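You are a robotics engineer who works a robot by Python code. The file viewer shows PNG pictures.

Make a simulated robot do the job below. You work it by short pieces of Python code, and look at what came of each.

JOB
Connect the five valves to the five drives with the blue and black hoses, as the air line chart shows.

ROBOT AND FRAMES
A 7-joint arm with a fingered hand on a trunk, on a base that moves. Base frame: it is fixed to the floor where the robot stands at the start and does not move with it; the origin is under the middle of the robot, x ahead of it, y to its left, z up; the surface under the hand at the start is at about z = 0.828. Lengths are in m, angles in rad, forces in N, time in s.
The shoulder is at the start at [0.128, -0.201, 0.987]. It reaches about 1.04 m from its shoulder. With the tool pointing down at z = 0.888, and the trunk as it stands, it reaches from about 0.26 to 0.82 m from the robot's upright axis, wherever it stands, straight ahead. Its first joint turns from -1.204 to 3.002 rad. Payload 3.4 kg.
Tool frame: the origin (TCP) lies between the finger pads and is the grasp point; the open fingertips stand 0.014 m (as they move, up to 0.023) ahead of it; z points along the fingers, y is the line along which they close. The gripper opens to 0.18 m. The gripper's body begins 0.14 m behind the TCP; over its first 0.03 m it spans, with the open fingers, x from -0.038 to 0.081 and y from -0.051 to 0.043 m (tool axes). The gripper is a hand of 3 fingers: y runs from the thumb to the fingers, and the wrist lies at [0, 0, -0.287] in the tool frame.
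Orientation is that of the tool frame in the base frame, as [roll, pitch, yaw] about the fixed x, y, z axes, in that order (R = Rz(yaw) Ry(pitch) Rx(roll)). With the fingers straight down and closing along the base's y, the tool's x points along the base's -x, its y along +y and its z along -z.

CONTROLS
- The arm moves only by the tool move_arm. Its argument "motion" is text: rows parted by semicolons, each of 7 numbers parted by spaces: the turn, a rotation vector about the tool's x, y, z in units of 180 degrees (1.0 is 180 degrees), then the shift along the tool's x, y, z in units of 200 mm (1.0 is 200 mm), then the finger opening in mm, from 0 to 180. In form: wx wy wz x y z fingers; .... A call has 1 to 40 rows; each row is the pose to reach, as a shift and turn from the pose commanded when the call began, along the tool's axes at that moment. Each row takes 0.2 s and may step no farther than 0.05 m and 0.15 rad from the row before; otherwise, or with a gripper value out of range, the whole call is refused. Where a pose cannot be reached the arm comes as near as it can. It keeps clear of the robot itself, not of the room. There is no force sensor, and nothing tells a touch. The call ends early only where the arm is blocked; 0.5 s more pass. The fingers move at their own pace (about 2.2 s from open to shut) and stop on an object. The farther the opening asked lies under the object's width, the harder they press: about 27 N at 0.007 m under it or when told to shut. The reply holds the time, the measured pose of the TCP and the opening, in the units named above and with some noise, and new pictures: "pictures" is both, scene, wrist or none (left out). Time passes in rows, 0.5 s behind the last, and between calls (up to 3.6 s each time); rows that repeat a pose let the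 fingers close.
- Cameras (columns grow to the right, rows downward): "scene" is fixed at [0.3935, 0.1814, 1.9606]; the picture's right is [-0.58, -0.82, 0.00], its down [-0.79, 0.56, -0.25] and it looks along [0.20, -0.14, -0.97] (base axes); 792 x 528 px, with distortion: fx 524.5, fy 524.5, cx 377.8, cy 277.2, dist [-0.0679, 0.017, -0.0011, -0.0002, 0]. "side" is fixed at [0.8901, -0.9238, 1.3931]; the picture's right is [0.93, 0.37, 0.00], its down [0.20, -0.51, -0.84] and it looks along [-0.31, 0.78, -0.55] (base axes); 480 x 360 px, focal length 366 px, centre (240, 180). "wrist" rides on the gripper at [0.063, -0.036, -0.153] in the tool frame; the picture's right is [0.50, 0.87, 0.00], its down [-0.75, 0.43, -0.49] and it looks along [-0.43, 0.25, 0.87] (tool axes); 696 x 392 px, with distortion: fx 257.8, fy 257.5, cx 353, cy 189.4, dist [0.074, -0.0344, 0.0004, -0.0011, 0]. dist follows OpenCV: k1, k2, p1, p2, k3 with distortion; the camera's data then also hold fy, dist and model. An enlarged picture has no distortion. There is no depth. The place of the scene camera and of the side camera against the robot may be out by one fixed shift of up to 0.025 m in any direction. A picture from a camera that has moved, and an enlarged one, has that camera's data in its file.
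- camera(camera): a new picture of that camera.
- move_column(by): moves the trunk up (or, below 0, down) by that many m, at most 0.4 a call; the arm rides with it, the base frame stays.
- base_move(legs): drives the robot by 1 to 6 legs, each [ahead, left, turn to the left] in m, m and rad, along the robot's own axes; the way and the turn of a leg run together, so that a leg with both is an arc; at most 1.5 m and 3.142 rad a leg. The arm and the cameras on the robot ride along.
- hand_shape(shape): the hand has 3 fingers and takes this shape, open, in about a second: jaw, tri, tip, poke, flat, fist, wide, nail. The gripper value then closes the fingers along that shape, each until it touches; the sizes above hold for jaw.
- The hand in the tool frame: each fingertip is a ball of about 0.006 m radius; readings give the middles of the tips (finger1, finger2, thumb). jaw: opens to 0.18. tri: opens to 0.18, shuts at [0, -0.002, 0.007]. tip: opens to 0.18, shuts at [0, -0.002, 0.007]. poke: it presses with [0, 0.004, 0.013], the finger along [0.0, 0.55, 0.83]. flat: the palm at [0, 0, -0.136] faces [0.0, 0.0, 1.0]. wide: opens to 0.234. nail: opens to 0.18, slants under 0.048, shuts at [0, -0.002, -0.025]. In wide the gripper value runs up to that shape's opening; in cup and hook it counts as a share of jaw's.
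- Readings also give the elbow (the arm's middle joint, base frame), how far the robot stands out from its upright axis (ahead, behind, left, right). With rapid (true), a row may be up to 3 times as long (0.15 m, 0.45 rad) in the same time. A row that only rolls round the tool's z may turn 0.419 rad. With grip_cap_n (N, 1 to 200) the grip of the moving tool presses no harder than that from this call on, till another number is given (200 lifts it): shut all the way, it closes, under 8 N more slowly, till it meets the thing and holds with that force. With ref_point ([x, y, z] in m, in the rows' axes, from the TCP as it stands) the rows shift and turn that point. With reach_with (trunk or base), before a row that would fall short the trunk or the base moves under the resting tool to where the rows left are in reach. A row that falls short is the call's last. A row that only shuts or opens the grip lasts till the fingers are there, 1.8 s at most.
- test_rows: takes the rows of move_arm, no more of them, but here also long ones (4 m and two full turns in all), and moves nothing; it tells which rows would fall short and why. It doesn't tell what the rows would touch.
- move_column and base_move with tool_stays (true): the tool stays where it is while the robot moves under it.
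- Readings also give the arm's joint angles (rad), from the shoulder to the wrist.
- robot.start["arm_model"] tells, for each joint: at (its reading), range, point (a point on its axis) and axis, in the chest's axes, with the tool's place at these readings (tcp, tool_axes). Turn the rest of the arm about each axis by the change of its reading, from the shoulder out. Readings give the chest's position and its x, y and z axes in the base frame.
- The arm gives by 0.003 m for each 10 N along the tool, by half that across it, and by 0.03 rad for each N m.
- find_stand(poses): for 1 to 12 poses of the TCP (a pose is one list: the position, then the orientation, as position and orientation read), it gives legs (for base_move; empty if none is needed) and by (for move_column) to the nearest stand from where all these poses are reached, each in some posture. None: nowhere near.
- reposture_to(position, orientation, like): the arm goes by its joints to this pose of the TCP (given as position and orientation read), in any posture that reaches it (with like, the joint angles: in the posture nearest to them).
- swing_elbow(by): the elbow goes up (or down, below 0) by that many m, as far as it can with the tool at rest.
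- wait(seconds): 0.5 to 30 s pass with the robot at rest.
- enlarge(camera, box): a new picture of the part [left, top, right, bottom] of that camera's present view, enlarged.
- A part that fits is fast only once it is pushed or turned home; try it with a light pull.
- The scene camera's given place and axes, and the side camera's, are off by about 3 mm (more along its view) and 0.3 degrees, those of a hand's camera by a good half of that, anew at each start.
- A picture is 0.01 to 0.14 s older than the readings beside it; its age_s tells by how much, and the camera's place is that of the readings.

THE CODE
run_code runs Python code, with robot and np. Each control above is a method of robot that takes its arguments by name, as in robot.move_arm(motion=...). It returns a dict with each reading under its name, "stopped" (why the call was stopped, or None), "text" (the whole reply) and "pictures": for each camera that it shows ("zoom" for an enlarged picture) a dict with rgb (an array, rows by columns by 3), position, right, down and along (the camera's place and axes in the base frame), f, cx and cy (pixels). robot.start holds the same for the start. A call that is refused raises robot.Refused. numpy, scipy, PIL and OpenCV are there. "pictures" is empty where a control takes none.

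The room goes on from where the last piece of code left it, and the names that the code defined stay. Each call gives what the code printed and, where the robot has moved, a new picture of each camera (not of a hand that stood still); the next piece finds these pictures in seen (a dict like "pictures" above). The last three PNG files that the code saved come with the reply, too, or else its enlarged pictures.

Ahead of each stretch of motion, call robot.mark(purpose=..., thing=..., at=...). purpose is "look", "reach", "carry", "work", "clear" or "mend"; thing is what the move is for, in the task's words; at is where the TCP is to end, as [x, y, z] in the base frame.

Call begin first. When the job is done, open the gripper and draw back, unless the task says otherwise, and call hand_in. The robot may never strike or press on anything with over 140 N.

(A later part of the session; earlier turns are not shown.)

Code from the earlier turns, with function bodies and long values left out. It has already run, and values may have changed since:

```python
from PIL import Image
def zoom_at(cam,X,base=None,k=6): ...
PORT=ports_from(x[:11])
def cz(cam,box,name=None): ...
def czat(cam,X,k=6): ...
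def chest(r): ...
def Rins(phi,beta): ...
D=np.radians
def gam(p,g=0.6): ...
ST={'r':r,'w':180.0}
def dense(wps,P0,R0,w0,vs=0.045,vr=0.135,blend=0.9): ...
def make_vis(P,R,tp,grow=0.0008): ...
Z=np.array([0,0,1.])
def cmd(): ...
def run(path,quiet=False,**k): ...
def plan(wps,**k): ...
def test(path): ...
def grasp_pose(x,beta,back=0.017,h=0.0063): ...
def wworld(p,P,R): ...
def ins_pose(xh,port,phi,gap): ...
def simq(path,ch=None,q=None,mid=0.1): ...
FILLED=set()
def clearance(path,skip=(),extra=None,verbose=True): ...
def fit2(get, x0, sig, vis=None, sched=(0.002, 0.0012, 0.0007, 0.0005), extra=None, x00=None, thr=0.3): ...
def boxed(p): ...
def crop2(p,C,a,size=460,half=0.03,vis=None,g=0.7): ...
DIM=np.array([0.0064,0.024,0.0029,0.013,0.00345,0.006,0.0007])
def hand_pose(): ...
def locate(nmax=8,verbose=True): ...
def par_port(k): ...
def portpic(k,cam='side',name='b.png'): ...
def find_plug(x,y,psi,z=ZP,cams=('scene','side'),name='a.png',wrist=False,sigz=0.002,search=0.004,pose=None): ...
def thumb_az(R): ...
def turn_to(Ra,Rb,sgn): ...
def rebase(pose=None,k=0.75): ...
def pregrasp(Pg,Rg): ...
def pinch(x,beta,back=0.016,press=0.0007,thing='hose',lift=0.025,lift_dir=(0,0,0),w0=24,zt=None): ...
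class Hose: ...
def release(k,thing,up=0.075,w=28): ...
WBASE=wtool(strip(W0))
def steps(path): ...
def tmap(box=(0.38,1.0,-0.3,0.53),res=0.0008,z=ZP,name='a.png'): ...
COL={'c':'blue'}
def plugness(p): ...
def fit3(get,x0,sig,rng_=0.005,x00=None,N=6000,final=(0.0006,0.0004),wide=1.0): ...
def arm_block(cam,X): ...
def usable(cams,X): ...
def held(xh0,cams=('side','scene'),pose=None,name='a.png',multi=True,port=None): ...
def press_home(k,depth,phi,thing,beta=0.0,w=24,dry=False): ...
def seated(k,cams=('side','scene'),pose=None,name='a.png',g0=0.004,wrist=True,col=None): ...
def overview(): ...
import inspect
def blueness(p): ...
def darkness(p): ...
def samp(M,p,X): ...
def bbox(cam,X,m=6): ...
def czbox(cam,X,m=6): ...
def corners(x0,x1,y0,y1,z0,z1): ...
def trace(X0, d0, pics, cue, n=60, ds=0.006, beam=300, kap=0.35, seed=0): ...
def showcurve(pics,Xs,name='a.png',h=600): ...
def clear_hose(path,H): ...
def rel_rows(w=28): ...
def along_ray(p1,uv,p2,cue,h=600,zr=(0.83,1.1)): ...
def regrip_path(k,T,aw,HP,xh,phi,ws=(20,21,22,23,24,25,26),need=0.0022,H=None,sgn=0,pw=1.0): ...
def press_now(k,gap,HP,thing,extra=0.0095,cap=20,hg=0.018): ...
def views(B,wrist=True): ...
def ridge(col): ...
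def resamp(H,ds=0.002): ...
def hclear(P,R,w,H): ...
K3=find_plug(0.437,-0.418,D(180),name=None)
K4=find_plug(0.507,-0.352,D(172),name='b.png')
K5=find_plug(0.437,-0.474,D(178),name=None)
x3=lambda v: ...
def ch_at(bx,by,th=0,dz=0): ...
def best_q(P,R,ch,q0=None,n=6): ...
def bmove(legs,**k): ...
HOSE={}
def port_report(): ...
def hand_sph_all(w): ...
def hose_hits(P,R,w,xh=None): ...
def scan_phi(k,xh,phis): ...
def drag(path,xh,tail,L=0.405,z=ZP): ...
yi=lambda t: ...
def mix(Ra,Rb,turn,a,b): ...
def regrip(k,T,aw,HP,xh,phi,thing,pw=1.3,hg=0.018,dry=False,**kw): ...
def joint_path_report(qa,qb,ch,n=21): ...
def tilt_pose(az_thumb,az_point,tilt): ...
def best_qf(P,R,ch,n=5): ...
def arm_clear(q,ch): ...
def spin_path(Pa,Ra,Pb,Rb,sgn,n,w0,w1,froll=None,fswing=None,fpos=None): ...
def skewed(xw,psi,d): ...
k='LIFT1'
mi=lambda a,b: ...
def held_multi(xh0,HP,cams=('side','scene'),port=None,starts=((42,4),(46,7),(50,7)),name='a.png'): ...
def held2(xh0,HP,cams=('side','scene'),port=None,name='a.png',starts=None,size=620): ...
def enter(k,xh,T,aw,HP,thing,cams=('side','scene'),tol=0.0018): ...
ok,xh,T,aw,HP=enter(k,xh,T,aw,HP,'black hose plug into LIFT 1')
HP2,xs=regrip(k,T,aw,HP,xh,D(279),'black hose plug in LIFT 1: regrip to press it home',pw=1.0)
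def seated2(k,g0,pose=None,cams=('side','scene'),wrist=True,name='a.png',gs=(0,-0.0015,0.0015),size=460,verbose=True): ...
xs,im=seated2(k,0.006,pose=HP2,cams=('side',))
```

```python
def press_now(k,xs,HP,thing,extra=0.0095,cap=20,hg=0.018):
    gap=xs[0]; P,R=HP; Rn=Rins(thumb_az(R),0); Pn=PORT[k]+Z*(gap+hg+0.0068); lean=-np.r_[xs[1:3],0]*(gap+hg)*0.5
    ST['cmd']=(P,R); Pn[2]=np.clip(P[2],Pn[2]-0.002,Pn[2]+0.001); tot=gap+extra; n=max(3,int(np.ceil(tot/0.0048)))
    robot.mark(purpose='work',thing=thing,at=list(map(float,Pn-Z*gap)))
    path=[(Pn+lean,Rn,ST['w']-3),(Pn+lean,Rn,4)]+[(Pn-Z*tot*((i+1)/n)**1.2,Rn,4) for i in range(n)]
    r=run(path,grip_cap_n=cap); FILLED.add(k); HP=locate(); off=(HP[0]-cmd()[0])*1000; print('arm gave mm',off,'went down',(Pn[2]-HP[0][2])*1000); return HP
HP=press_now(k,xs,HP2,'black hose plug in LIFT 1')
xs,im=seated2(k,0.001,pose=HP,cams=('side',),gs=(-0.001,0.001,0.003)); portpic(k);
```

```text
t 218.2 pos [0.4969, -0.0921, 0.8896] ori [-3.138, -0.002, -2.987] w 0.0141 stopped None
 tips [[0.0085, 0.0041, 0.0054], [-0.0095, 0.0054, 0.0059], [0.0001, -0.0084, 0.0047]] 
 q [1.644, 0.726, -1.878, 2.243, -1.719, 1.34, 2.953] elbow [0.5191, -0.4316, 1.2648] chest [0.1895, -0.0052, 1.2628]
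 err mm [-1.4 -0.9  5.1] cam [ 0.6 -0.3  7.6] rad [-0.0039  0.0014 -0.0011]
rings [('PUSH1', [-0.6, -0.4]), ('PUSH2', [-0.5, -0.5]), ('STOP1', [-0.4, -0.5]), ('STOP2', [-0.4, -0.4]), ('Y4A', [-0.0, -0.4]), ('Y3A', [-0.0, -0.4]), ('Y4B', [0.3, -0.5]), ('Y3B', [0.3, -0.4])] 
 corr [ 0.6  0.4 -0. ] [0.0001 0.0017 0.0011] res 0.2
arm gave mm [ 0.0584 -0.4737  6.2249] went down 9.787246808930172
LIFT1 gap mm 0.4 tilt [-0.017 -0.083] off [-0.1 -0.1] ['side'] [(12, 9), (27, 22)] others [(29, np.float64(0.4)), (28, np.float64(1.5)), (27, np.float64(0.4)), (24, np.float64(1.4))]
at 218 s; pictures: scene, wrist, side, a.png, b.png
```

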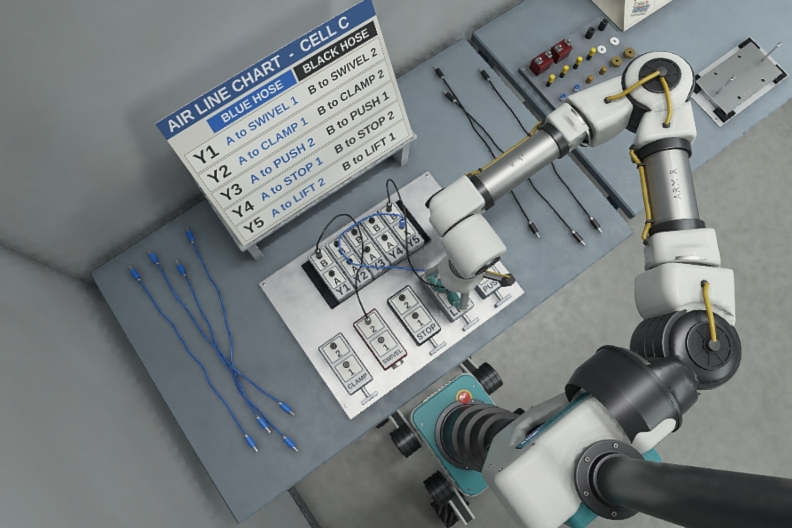

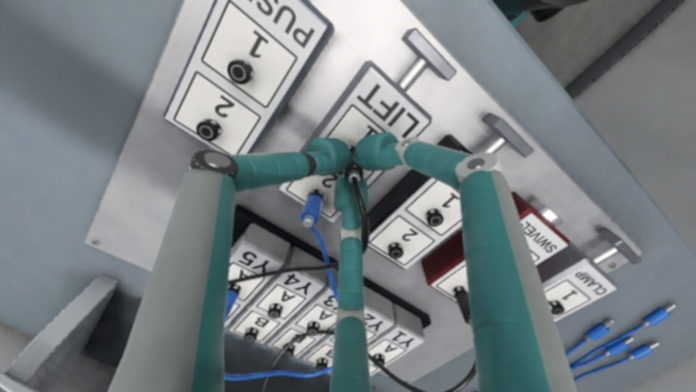

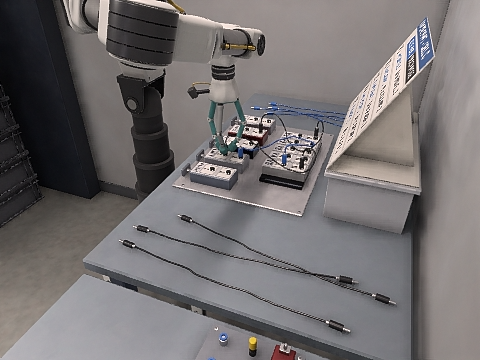

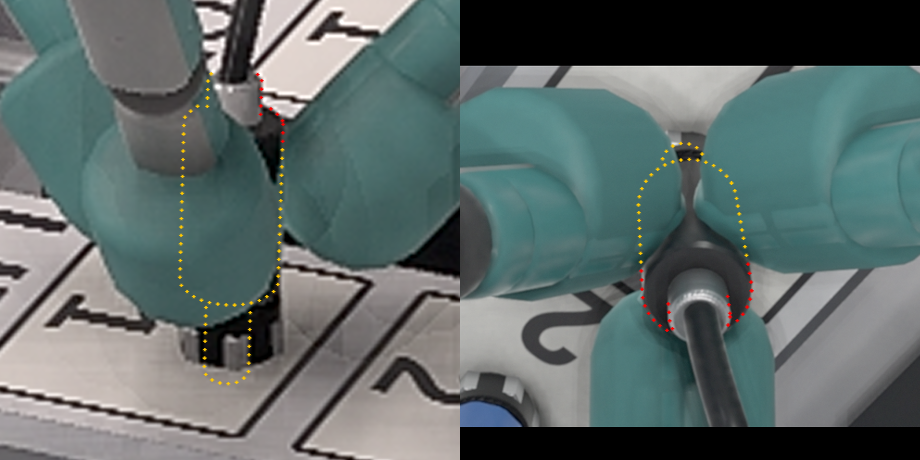

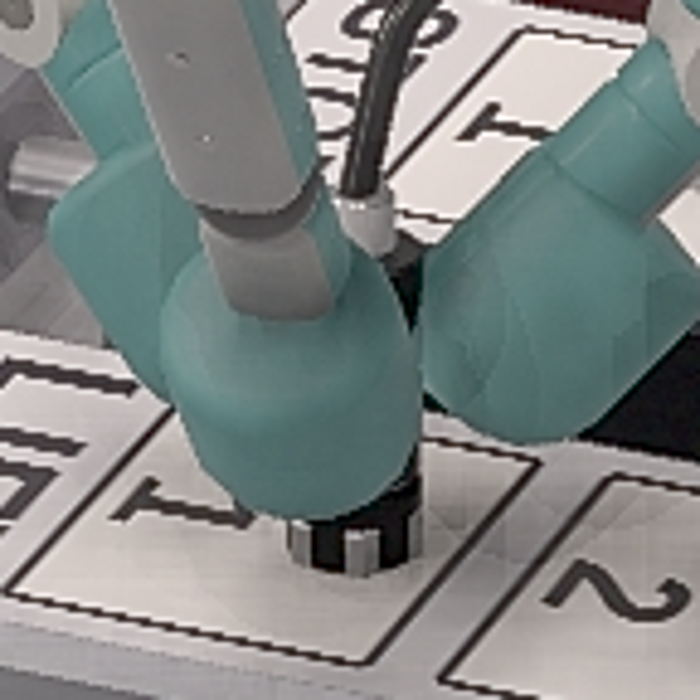

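```python
src=inspect.getsource(press_now).replace("Pn=PORT[k]+Z*(gap+hg+0.0068);","Pn=PORT[k]+Z*(gap+hg+0.0068)-Rn[:,1]*0.001;"); exec(src); PRSRC=src
Pc,Rc=cmd(); ST['cmd']=(Pc,Rc)
r=release(k,'black hose plug in LIFT 1',up=0.10,w=27)
xs,im=seated2(k,0.0005,pose=locate(),name='c.png',gs=(0,0.002))
overview();
```

```text
t 219.6 pos [0.4961, -0.089, 0.9901] ori [-3.138, -0.003, -2.987] w 0.0273 stopped None
 tips [[0.0176, 0.0102, 0.0066], [-0.0179, 0.0102, 0.0073], [0.0001, -0.02, 0.0068]] 
 q [1.78, 0.747, -1.742, 2.272, -1.496, 1.459, 2.932] elbow [0.5057, -0.4365, 1.3225] chest [0.19, -0.0049, 1.2694]
 err mm [-2.2  2.2 -0.6] cam [-1.5  3.4  0.4] rad [-0.004   0.0024 -0.0011]
rings [('PUSH1', [-1.0, -0.5]), ('PUSH2', [-1.0, -0.6]), ('STOP1', [-0.7, -0.7]), ('STOP2', [-0.6, -0.7]), ('Y4A', [-0.6, -0.8]), ('Y3A', [-0.6, -0.7]), ('Y4B', [-0.5, -0.9]), ('Y3B', [-0.5, -0.8])] 
 corr [0.9 0.5 0.1] [-0.      0.0011  0.0015] res 0.3
LIFT1 gap mm -0.1 tilt [-0.009 -0.044] off [-0.1  0.4] ['side', 'scene'] [(54, 32), (30, 22), (35, 29)] others [(72, np.float64(-0.1)), (68, np.float64(-0.1)), (64, np.float64(-0.1)), (44, np.float64(1.0))]
at 220 s; pictures: scene, wrist, side, c.png, a.png, b.png
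```

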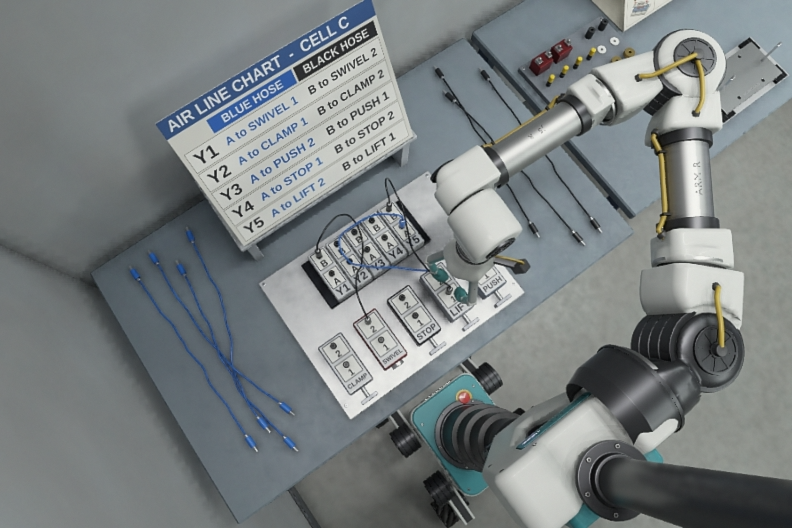

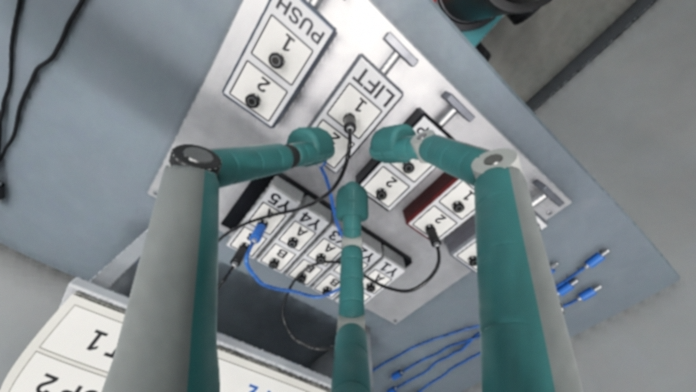

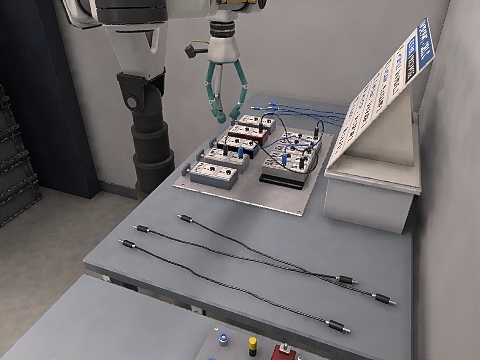

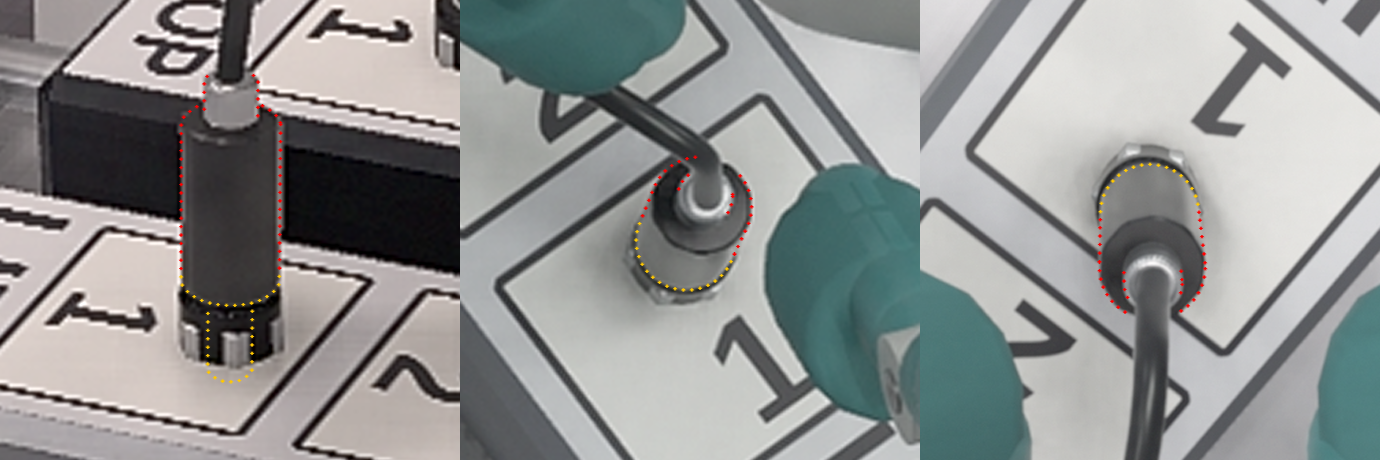

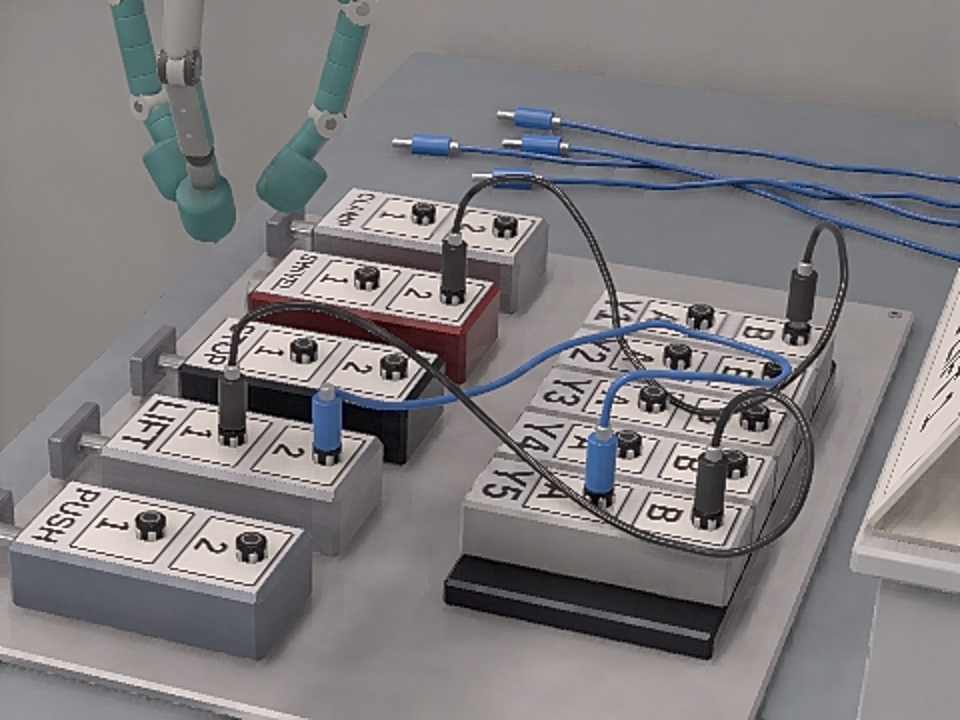

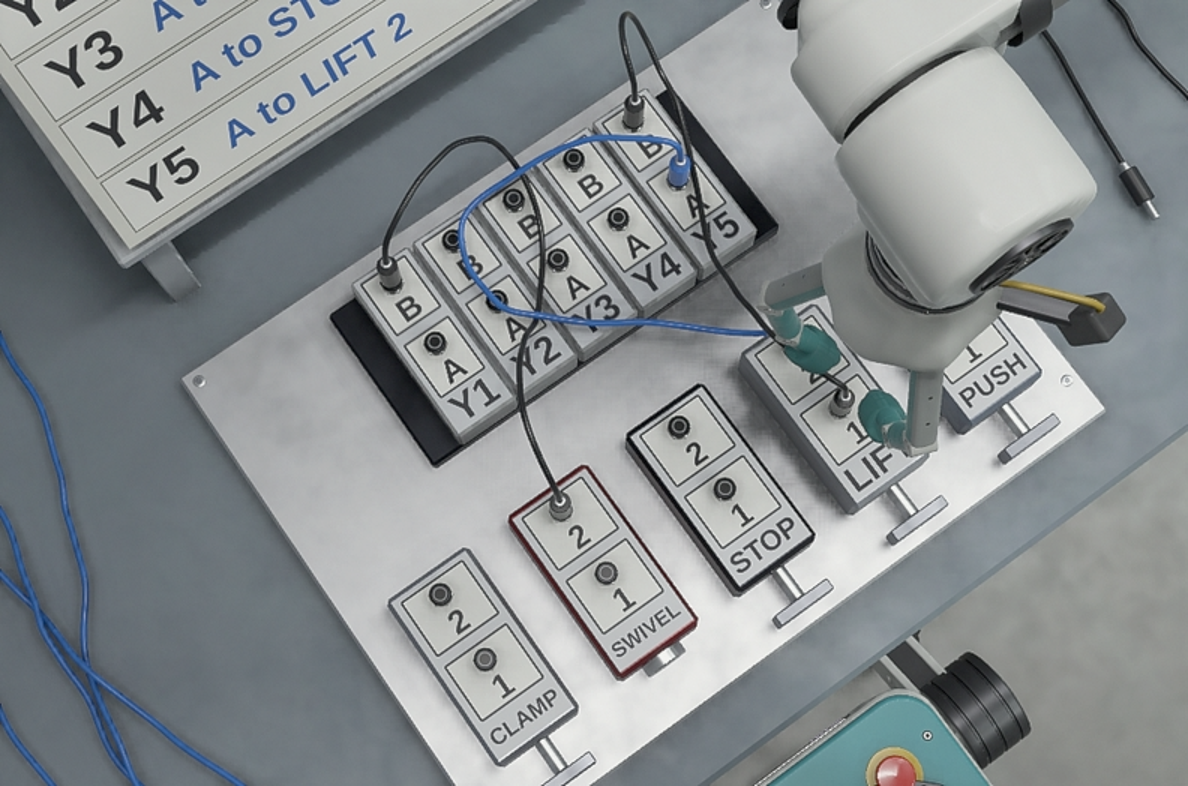

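```python
B=corners(0.47,0.80,-0.17,0.14,0.86,0.99); pics=views(B,wrist=False)
HOSE['b1']=trace(PORT['Y5A']+Z*0.030,[0.1,0.3,1],pics,ridge('blue'),n=70,kap=0.25,beam=600)
HOSE['k1']=trace(PORT['Y1B']+Z*0.034,[0.1,-0.3,1],pics,ridge('black'),n=69,kap=0.2,beam=600)
HOSE['k2']=trace(PORT['Y5B']+Z*0.030,[0.3,0.0,1],pics,ridge('black'),n=69,kap=0.22,beam=600)
showcurve(pics,list(HOSE.values()),h=560); port_report(); print(np.c_[HOSE['b1'][:70:6],HOSE['k2'][::6]])
```

```text
Y2A ['b1 3 mm at az 105, h 9', 'k1 25 mm at az 230, h -1']
Y2B ['b1 5 mm at az 239, h 6', 'k1 21 mm at az 24, h 66']
Y3A ['k1 10 mm at az 56, h -9']
Y3B ['b1 7 mm at az 348, h 18', 'k1 10 mm at az 264, h 9']
Y4B ['b1 5 mm at az 153, h 37']
[[ 0.6735 -0.0948  0.9084  0.7215 -0.0947  0.9084]
 [ 0.6892 -0.0819  0.9304  0.7382 -0.1002  0.9382]
 [ 0.7117 -0.0563  0.9194  0.7583 -0.1138  0.9639]
 [ 0.7247 -0.0261  0.9053  0.768  -0.1363  0.9901]
 [ 0.729   0.0076  0.8939  0.7736 -0.163   1.0132]
 [ 0.7188  0.0394  0.8845  0.7773 -0.1967  1.0253]
 [ 0.6842  0.047   0.8858  0.7816 -0.2288  1.0411]
 [ 0.6521  0.0349  0.89    0.7861 -0.2608  1.0568]
 [ 0.6277  0.0085  0.8884  0.7905 -0.2932  1.072 ]
 [ 0.6086 -0.0212  0.882   0.795  -0.3253  1.0876]
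 [ 0.5856 -0.0486  0.8798  0.7993 -0.3574  1.1033]
 [ 0.5616 -0.0746  0.8853  0.8038 -0.3893  1.1194]]
at 220 s; pictures: a.png
```

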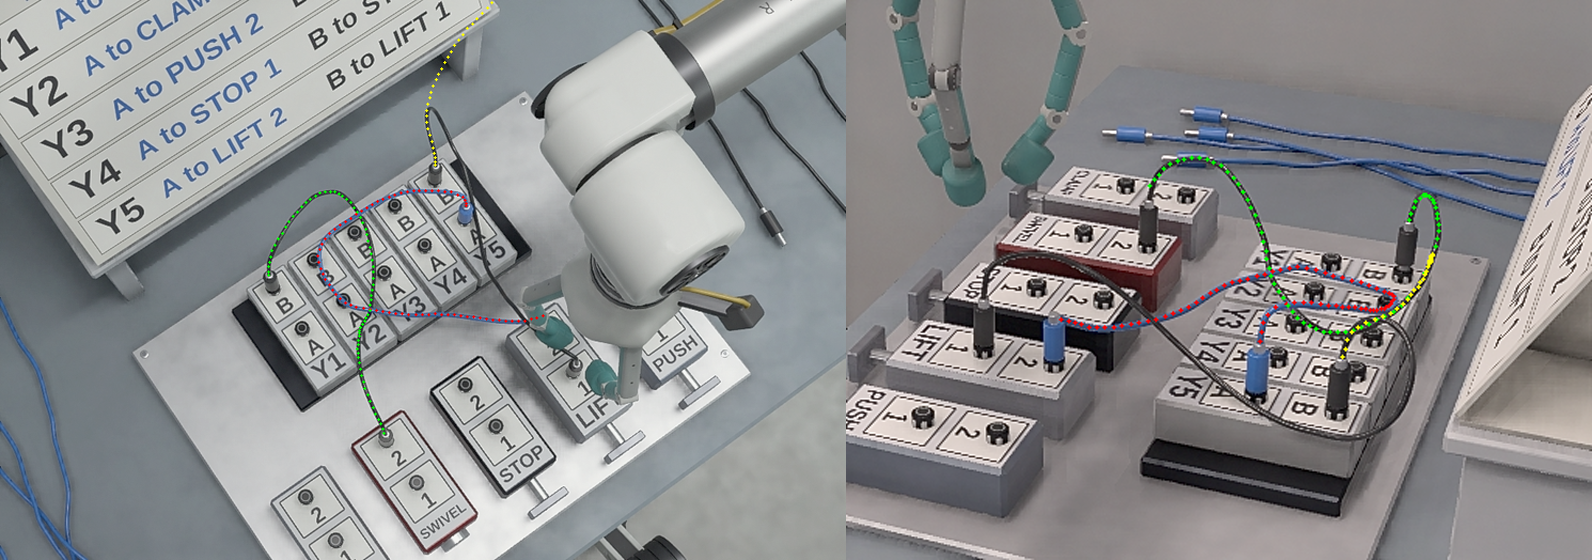

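```python
HOSE['k2']=trace(PORT['LIFT1']+Z*0.030,[0.3,0.0,1],pics,ridge('black'),n=69,kap=0.22,beam=800); print(HOSE['k2'][::7])
COL['c']='black'; K3=find_plug(K3[0],K3[1],K3[3],name=None); K4=find_plug(K4[0],K4[1],K4[3],name=None)
ex={'k4':x3(K4),'k5':x3(K5)}
beta=D(47); Pg,Rg=grasp_pose(x3(K3),beta); Pp=pregrasp(Pg,Rg); rebase(locate(verbose=False),k=0.5); Pc,Rc=cmd()
Pm=Pp+np.array([0.006,0.01,0.06])
p1,ro=spin_path(Pc,Rc,Pm,Rg,-1,17,27,24,froll=lambda t:np.interp(t,[0,0.06,0.12,0.9,1],[0,0.015,0.06,0.96,1]),fswing=lambda t:np.interp(t,[0,0.15,0.9,1],[0,0.04,0.93,1]),fpos=lambda t:np.interp(t,[0,0.1,0.9,1],[0,0.05,0.94,1]))
p1=[(P+Z*0.045*np.sin(np.pi*((i+1)/17)**0.75),R,w) for i,(P,R,w) in enumerate(p1)]
path=p1+dense([(Pp+np.array([0.002,0.002,0.022]),Rg,24,0.7),(Pp,Rg,24,0.4)],Pm,Rg,24,blend=0.3); print(ro,steps(path).max(0))
clearance(path+[(Pg,Rg,24)],extra=ex); t=test(path); Sq=simq(path); print(Sq[-1],[hose_hits(*p) for p in path[:6]])
showcurve(pics,list(HOSE.values()),h=480)
```

```text
[[ 0.4983 -0.0912  0.9004]
 [ 0.5071 -0.0793  0.9397]
 [ 0.5028 -0.0685  0.98  ]
 [ 0.4975 -0.0588  1.0205]
 [ 0.4926 -0.0487  1.0609]
 [ 0.4877 -0.0386  1.1014]
 [ 0.4827 -0.0286  1.1419]
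 [ 0.4779 -0.0183  1.1823]
 [ 0.4727 -0.0085  1.2228]
 [ 0.4677  0.0014  1.2633]]
plug [ 0.4332 -0.4192  0.8262] psi 181.8 pitch 0.0 [(101, 79), (90, 84)]
plug [ 0.5083 -0.3492  0.8262] psi 171.8 pitch 0.1 [(99, 87), (88, 77)]
-4.589370366575905 [0.0238 0.3158 0.0525]
clear mm: [('table', np.float64(-1.0), 21), ('k5', np.float64(17.4), 21), ('k4', np.float64(24.2), 21), ('table2', np.float64(78.5), 21), ('LIFT1', np.float64(88.7), 0)]
21 rows: every row is in reach

[ 1.3389  1.2349 -1.8199  1.552  -1.4305  1.8004 -2.85    0.      0.3576 -0.5538  1.2215] [{}, {}, {}, {}, {}, {}]
at 220 s; pictures: scene, wrist, side, a.png
```

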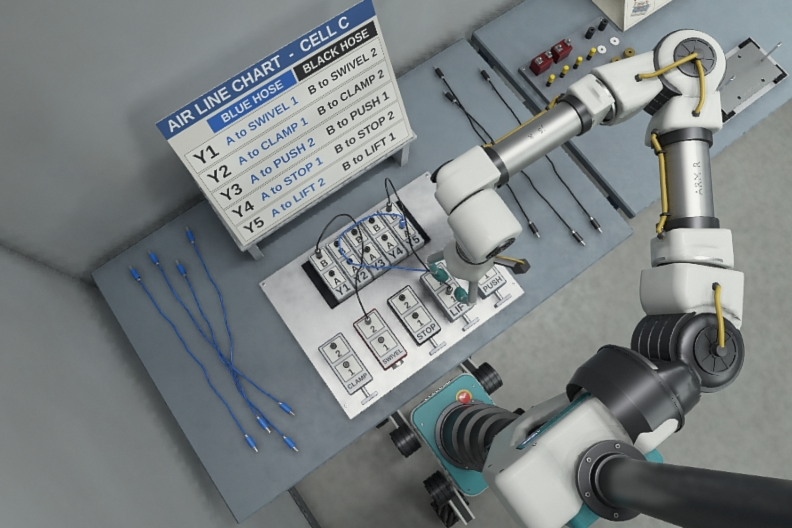

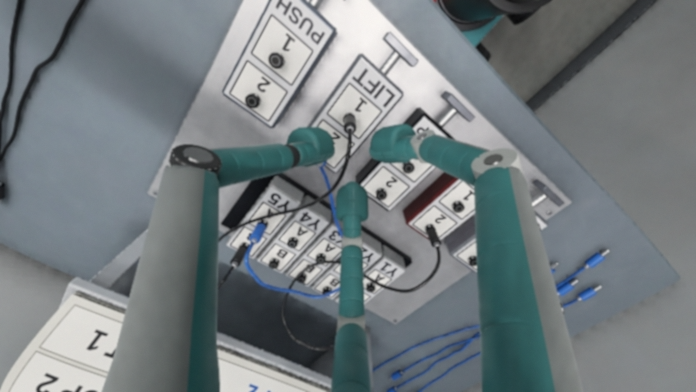

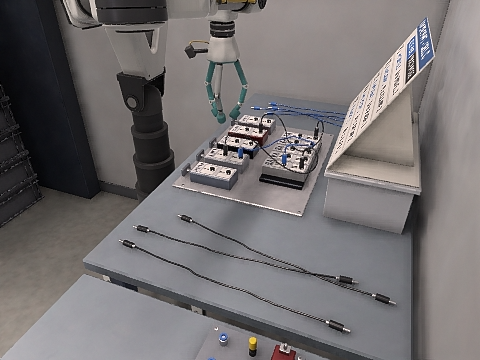

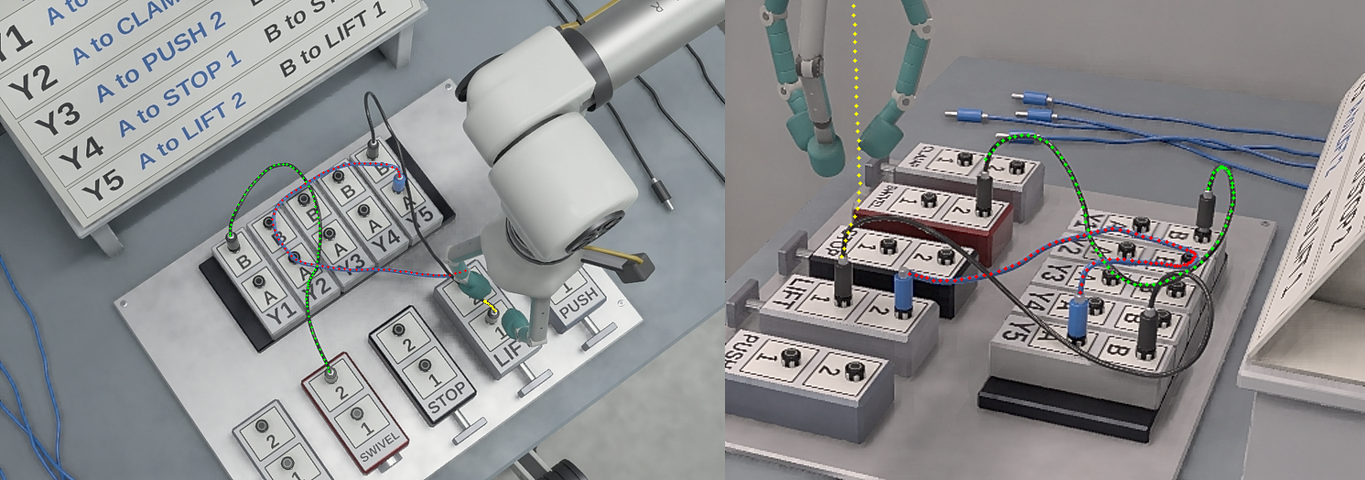

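```python
del HOSE['k2']
robot.mark(purpose='reach',thing='black hose plug',at=list(map(float,Pg)))
r=run(path,rapid=True)
xw=find_plug(K3[0],K3[1],K3[3],cams=(),wrist=True,sigz=1e-4,search=0); print((xw[:2]-K3[:2])*1000)
```

```text
t 224.2 pos [0.4494, -0.4208, 0.8567] ori [-2.39, 0.0, 1.604] w 0.0244 stopped None
 tips [[0.0158, 0.0091, 0.0071], [-0.0159, 0.009, 0.0078], [0.0, -0.0182, 0.0077]] 
 q [1.286, 1.246, -1.747, 1.571, -1.452, 1.822, -2.833] elbow [0.3561, -0.5531, 1.2196] chest [0.1885, -0.0078, 1.2703]
 err mm [-0.4 -2.2  1.4] cam [ 1.1 -2.7  0. ] rad [-0.      0.0011  0.0011]
plug [ 0.434  -0.4182  0.8265] psi 181.8 pitch -0.1 [(68, 61)]
[0.8053 0.9826]
at 224 s; pictures: scene, wrist, side, a.png
```

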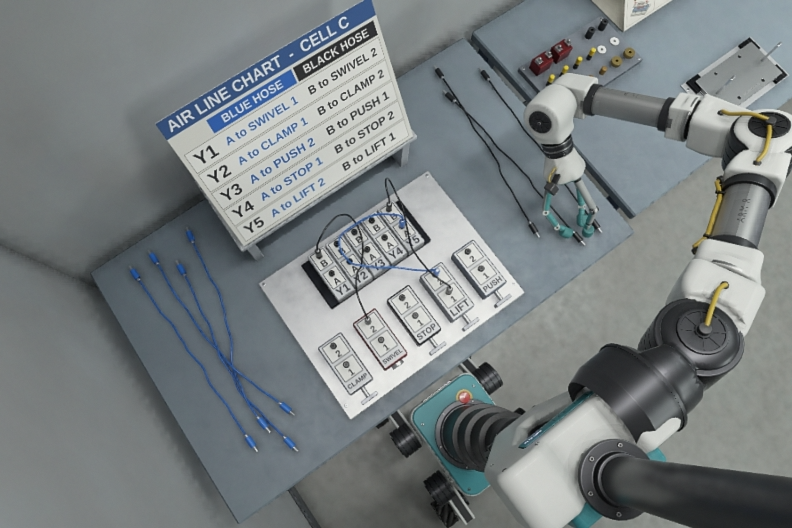

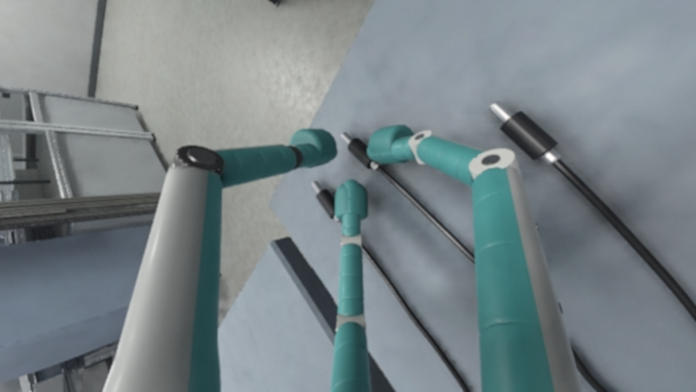

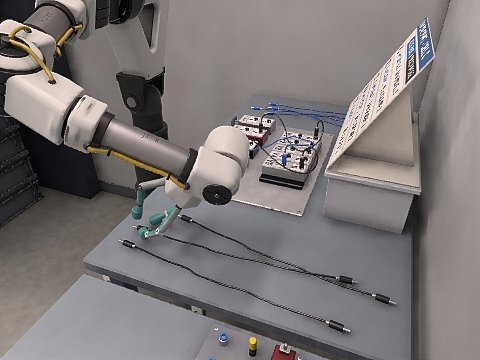

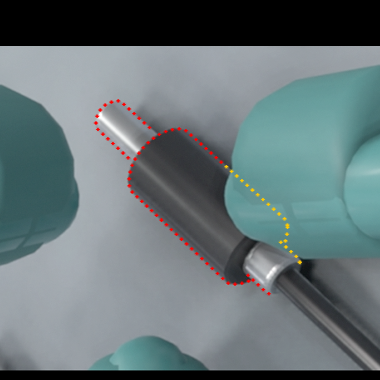

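```python
rebase(k=0.85)
xa=[*(xw[:2]*0.8+K3[:2]*0.2),K3[3]]
ok=pinch(xa,D(47),thing='black hose plug',lift_dir=(0.004,0,0))
xh,T,aw,HP=held([0,.005,.007,D(43),0,.015],pose=hand_pose(),name=None); xh,T,aw,HP=held2(xh,HP,starts=6,size=460)
for ph in (110,130,150,170): 
    Pi,Ri=ins_pose(xh,PORT['STOP2'],D(ph),-0.007); print(ph,best_q(Pi,Ri,chest(ST['r'])))
scan_phi('STOP2',xh,range(100,200,12))
```

```text
t 225.9 pos [0.4378, -0.4168, 0.8357] ori [-2.391, -0.001, 1.604] w 0.0143 stopped None
 tips [[0.0112, 0.0048, 0.0068], [-0.012, 0.005, 0.0076], [0.0003, -0.0136, 0.0069]] 
 q [1.246, 1.246, -1.756, 1.583, -1.463, 1.773, -2.824] elbow [0.3527, -0.5557, 1.212] chest [0.1882, -0.0075, 1.2704]
 err mm [0.6 1.5 0.3] cam [0.4 1.6 0.3] rad [0.001  0.0001 0.0011]
span 0.0232
t 227.5 pos [0.4402, -0.4182, 0.8624] ori [-2.391, -0.001, 1.604] w 0.0117 stopped None
 tips [[0.0097, 0.0029, 0.0059], [-0.0113, 0.0041, 0.0072], [-0.0006, -0.008, 0.0049]] 
 q [1.347, 1.269, -1.806, 1.62, -1.433, 1.812, -2.81] elbow [0.3467, -0.5571, 1.2249] chest [0.1888, -0.0077, 1.2669]
 err mm [-1.   0.1  1.3] cam [-0.6  0.8  0.5] rad [0.001  0.0001 0.0011]
in hand M [0.6 5.7 7.2] beta 45.5 side -1.5 back 15.4 shift [-0.7  0.3  1. ] ['side', 'scene'] [(33, 27), (44, 39), (59, 42)] 
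 tip [ 0.4112 -0.4193  0.8516] axis [-0.9979 -0.0599 -0.0254]
81 [0.6 5.7 7.2] beta 46.4 side -1.1 back 15.4 [-0.1 -0.6  0.1] [(32, 26), (42, 23), (59, 44)] [ 0.4111 -0.4188  0.8527] [-0.999 -0.053 -0.01 ]
79 [0.5 6.  7.3] beta 44.1 side -2.2 back 15.6 [-0.4 -0.3  0.4] [(31, 23), (44, 28), (51, 39)] [ 0.4111 -0.4195  0.8511] [-0.996 -0.071 -0.05 ]
76 [0.6 5.8 7.3] beta 44.1 side -2.2 back 15.4 [-0.4  0.4  0. ] [(32, 27), (46, 28), (50, 33)] [ 0.4116 -0.4195  0.8512] [-0.996 -0.072 -0.05 ]
110 (np.float64(0.1419996545634385), array([ 1.699 , -0.2525, -2.1215,  1.6227, -1.581 ,  1.7981, -0.0881]))
130 (np.float64(0.1319731552937574), array([ 1.7372, -0.2623, -2.1227,  1.8464, -1.7569,  1.7633, -0.1638]))
150 (np.float64(0.14955628302108445), array([ 1.7623, -0.2441, -2.1372,  2.0774, -1.9684,  1.7411, -0.2453]))
170 (np.float64(0.20021094126856612), array([ 1.7727, -0.1795, -2.1784,  2.3029, -2.2327,  1.7252, -0.3702]))
100 [('SWIVEL2', 4), ('SWIVEL', 14)] slant {} hover {} upright {} q 0.16
112 [('SWIVEL1', 14), ('SWIVEL', 15)] slant {} hover {} upright {} q 0.14
124 [('SWIVEL1', 15), ('SWIVEL', 16)] slant {} hover {} upright {} q 0.13
136 [('SWIVEL', 19), ('STOP1', 20)] slant {} hover {} upright {} q 0.13
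148 [('STOP1', 13), ('SWIVEL', 24)] slant {} hover {} upright {} q 0.15
160 [('STOP1', 6), ('SWIVEL', 32)] slant {} hover {} upright {} q 0.17
172 [('STOP1', 2), ('board', 38)] slant {} hover {} upright {} q 0.18
184 [('STOP1', 2), ('LIFT2', 38)] slant {} hover {} upright {} q 0.05
196 [('STOP1', 6), ('LIFT', 33)] slant {} hover {} upright {} q -1.35
at 227 s; pictures: scene, wrist, side, a.png
```

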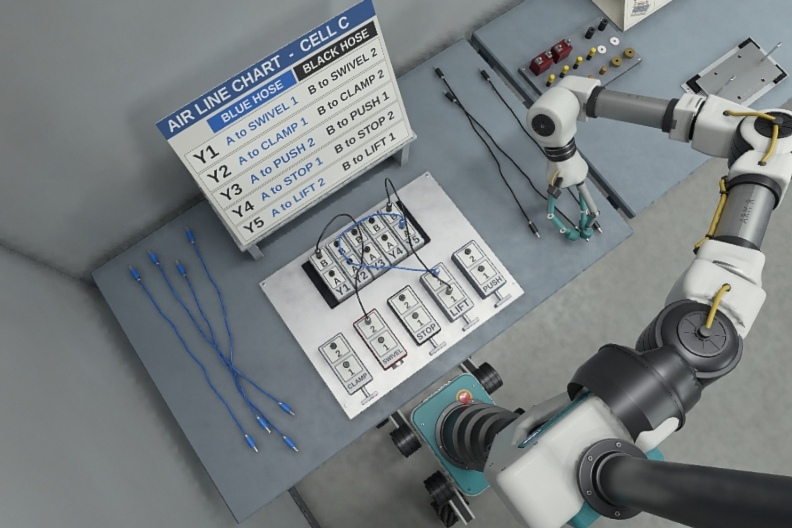

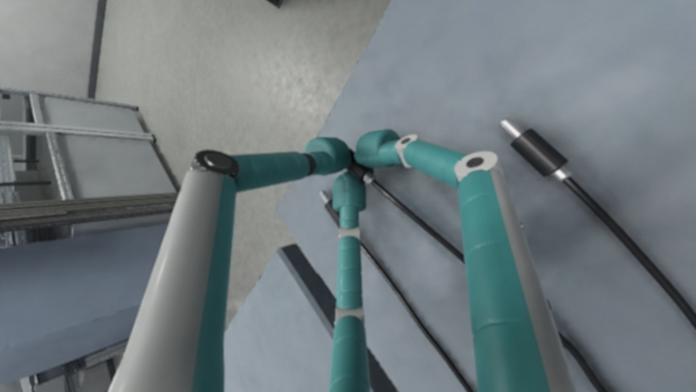

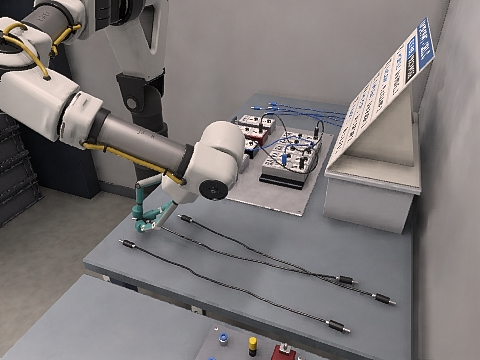

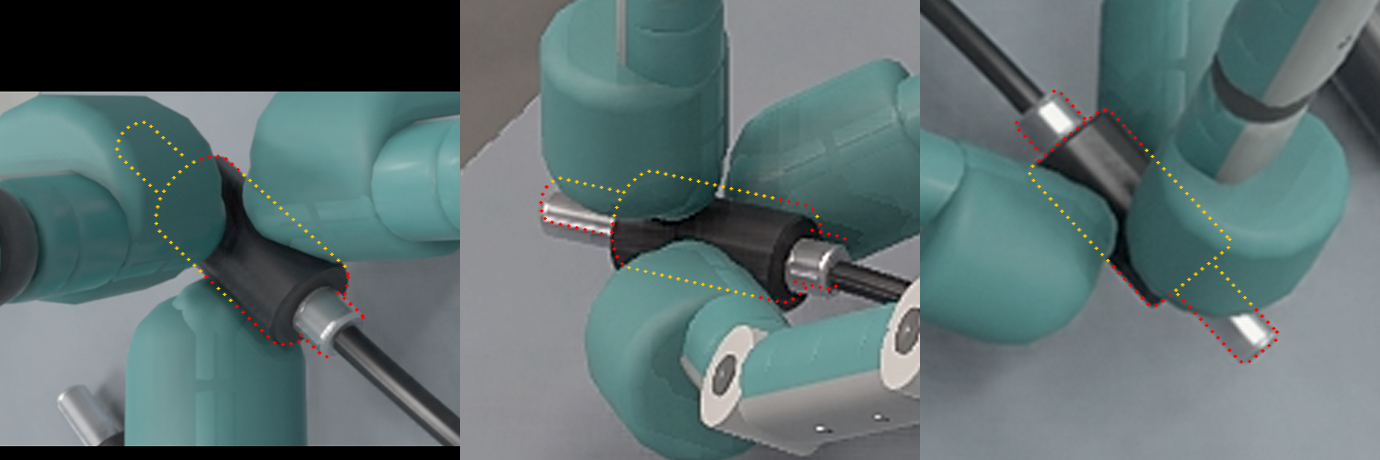

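```python
xh[3]=D(45); k='STOP2'; Pc,Rc=cmd(); Pi,Ri=ins_pose(xh,PORT[k],D(138),0.007); turn=turn_to(Rc,Ri,-1); mi=lambda a,b:mix(Rc,Ri,turn,a,b)
wps=[(np.array([0.485,-0.33,0.97]),mi(0.1,0.2),9),(np.array([0.505,-0.15,1.07]),mi(0.45,0.65),9),(np.array([0.525,-0.005,1.06]),mi(0.9,1),9),(Pi+np.array([-0.003,0.004,0.05]),Ri,9),(Pi,Ri,9,0.45)]
path=plan(wps,blend=0.6); print([np.round(drag(path[:n],xh,[0.871,-0.402])[0],3).tolist() for n in range(4,len(path),3)],drag(path,xh,[0.871,-0.402])); clearance(path,skip=(k,)); t=test(path+[(Pi-Z*0.02,Ri,9)]); print(simq(path)[::4]); print([hose_hits(*p,xh) for p in path[-8:]])
```

```text
[[0.871, -0.402], [0.824, -0.383], [0.764, -0.341], [0.729, -0.304], [0.72, -0.291], [0.72, -0.291]] (array([ 0.7202, -0.2914]), np.float64(-55.005201248923356))
clear mm: [('STOP', np.float64(26.6), 19), ('STOP1', np.float64(31.1), 19), ('SWIVEL', np.float64(40.2), 19), ('table', np.float64(42.9), 0), ('SWIVEL1', np.float64(44.4), 19)]
21 rows: every row is in reach

[[ 1.3646  1.2646 -1.7829  1.6291 -1.41    1.8279 -2.7733  0.      0.3478 -0.561   1.2251]
 [ 1.5551  1.245  -1.6355  1.9107 -1.2572  1.7986 -2.2459  0.      0.3605 -0.5578  1.2568]
 [ 1.8434  0.9625 -1.6002  2.2311 -1.3169  1.6179 -1.4004  0.      0.4455 -0.5006  1.325 ]
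 [ 2.1375  0.268  -1.8198  2.2243 -1.4618  1.5675 -0.6168  0.      0.5339 -0.2747  1.4551]
 [ 1.9933 -0.251  -2.0643  2.0124 -1.6483  1.6323 -0.2301  0.      0.5469 -0.0797  1.3942]]
[{}, {}, {}, {}, {}, {}, {}, {}]
at 227 s; pictures: scene, wrist, side
```

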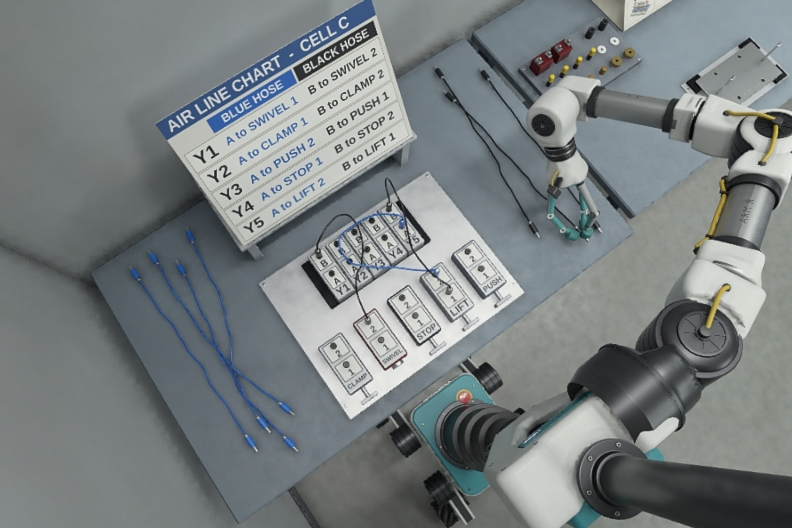

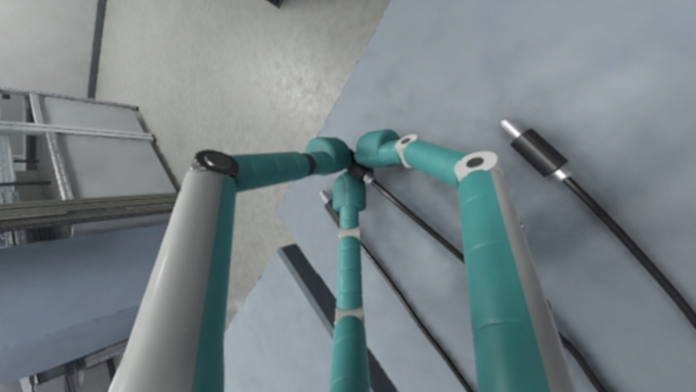

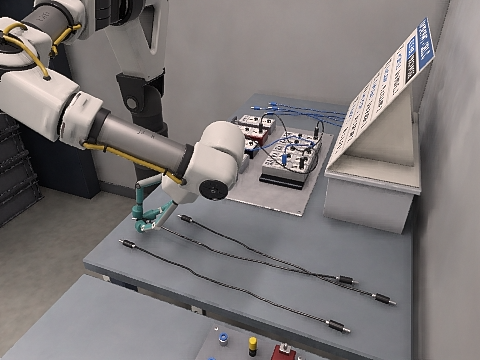

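```python
wps=[(np.array([0.49,-0.33,0.97]),mi(0.1,0.2),9),(np.array([0.515,-0.15,1.045]),mi(0.45,0.65),9),(np.array([0.532,-0.015,1.015]),mi(0.9,1),9),(Pi+np.array([-0.002,0.002,0.04]),Ri,9),(Pi,Ri,9,0.45)]
path=plan(wps,blend=0.6); print(drag(path,xh,[0.871,-0.402])); clearance(path,skip=(k,)); t=test(path+[(Pi-Z*0.02,Ri,9)])
def look_held(xh,port=None,cams=('side','scene'),HP=None):
    HP=locate() if HP is None else HP
    x1,T1,aw1,_=held(xh,cams=cams,pose=HP,name=None,port=port)
    return held2((np.array(xh)+x1)/2,HP,cams=cams,port=port,starts=8,size=460)
def wide(box=(180,90,380,260),name='b.png'):
    pS=cz('side',list(box)); im=Image.fromarray(gam(pS,0.7)); im.resize((1000,int(1000*im.size[1]/im.size[0])),Image.BICUBIC).save(name)
if 'every row' in t:
    robot.mark(purpose='carry',thing='black hose plug to STOP 2',at=list(map(float,Pi)))
    r=run(path); xh,T,aw,HP=look_held(xh); print((T-PORT[k])*1000); wide()
```

```text
(array([ 0.7538, -0.3139]), np.float64(-54.24407537338321))
clear mm: [('STOP', np.float64(26.6), 18), ('STOP1', np.float64(31.1), 18), ('SWIVEL', np.float64(40.2), 18), ('table', np.float64(42.8), 0), ('SWIVEL1', np.float64(44.4), 18)]
20 rows: every row is in reach

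t 232.4 pos [0.5376, 0.0022, 0.9065] ori [2.353, -0.02, 0.859] w 0.0108 stopped None
 tips [[0.0104, 0.0044, 0.0066], [-0.0112, 0.0051, 0.0063], [0.0009, -0.0081, 0.0056]] 
 q [1.808, -0.262, -2.122, 1.97, -1.791, 1.705, -0.18] elbow [0.5693, -0.0729, 1.3316] chest [0.1885, -0.0024, 1.2707]
 err mm [-0.2 -0.4 -0.3] cam [0.2 0.5 0.6] rad [-0.002  -0.0025  0.0013]
rings [('SWIVEL1', [0.8, -0.7]), ('Y2A', [0.5, -0.8]), ('Y3A', [0.4, -0.6]), ('Y4A', [-0.0, -0.3]), ('Y3B', [0.2, -0.7]), ('Y4B', [0.1, -0.6]), ('PUSH1', [0.3, 0.2])] 
 corr [-0.7  0.8  0.1] [-0.0014 -0.0006  0.0011] res 0.3
in hand M [0.6 7.1 7.2] beta 48.1 side -2.5 back 16.0 shift [-0.1 -0.3  0.6] ['side'] [(31, 28), (70, 50)] 
 tip [ 0.5439 -0.0025  0.878 ] axis [-0.0531  0.0144 -0.9985]
70 [0.5 7.2 7.5] beta 47.9 side -2.5 back 15.9 [-0.2 -0.2  0.4] [(30, 24), (71, 53)] [ 0.5441 -0.0029  0.878 ] [-0.051  0.012 -0.999]
68 [0.4 7.3 7.6] beta 48.0 side -2.5 back 16.1 [-0.2 -0.2  0.3] [(30, 23), (73, 53)] [ 0.5441 -0.0029  0.8779] [-0.053  0.013 -0.999]
67 [0.4 7.3 7.6] beta 48.6 side -2.3 back 16.1 [-0.1 -0.2  0.3] [(30, 24), (71, 51)] [ 0.5439 -0.0026  0.878 ] [-0.058  0.023 -0.998]
[-1.0493  0.1061  7.5616]
at 232 s; pictures: scene, wrist, side, a.png, b.png
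```

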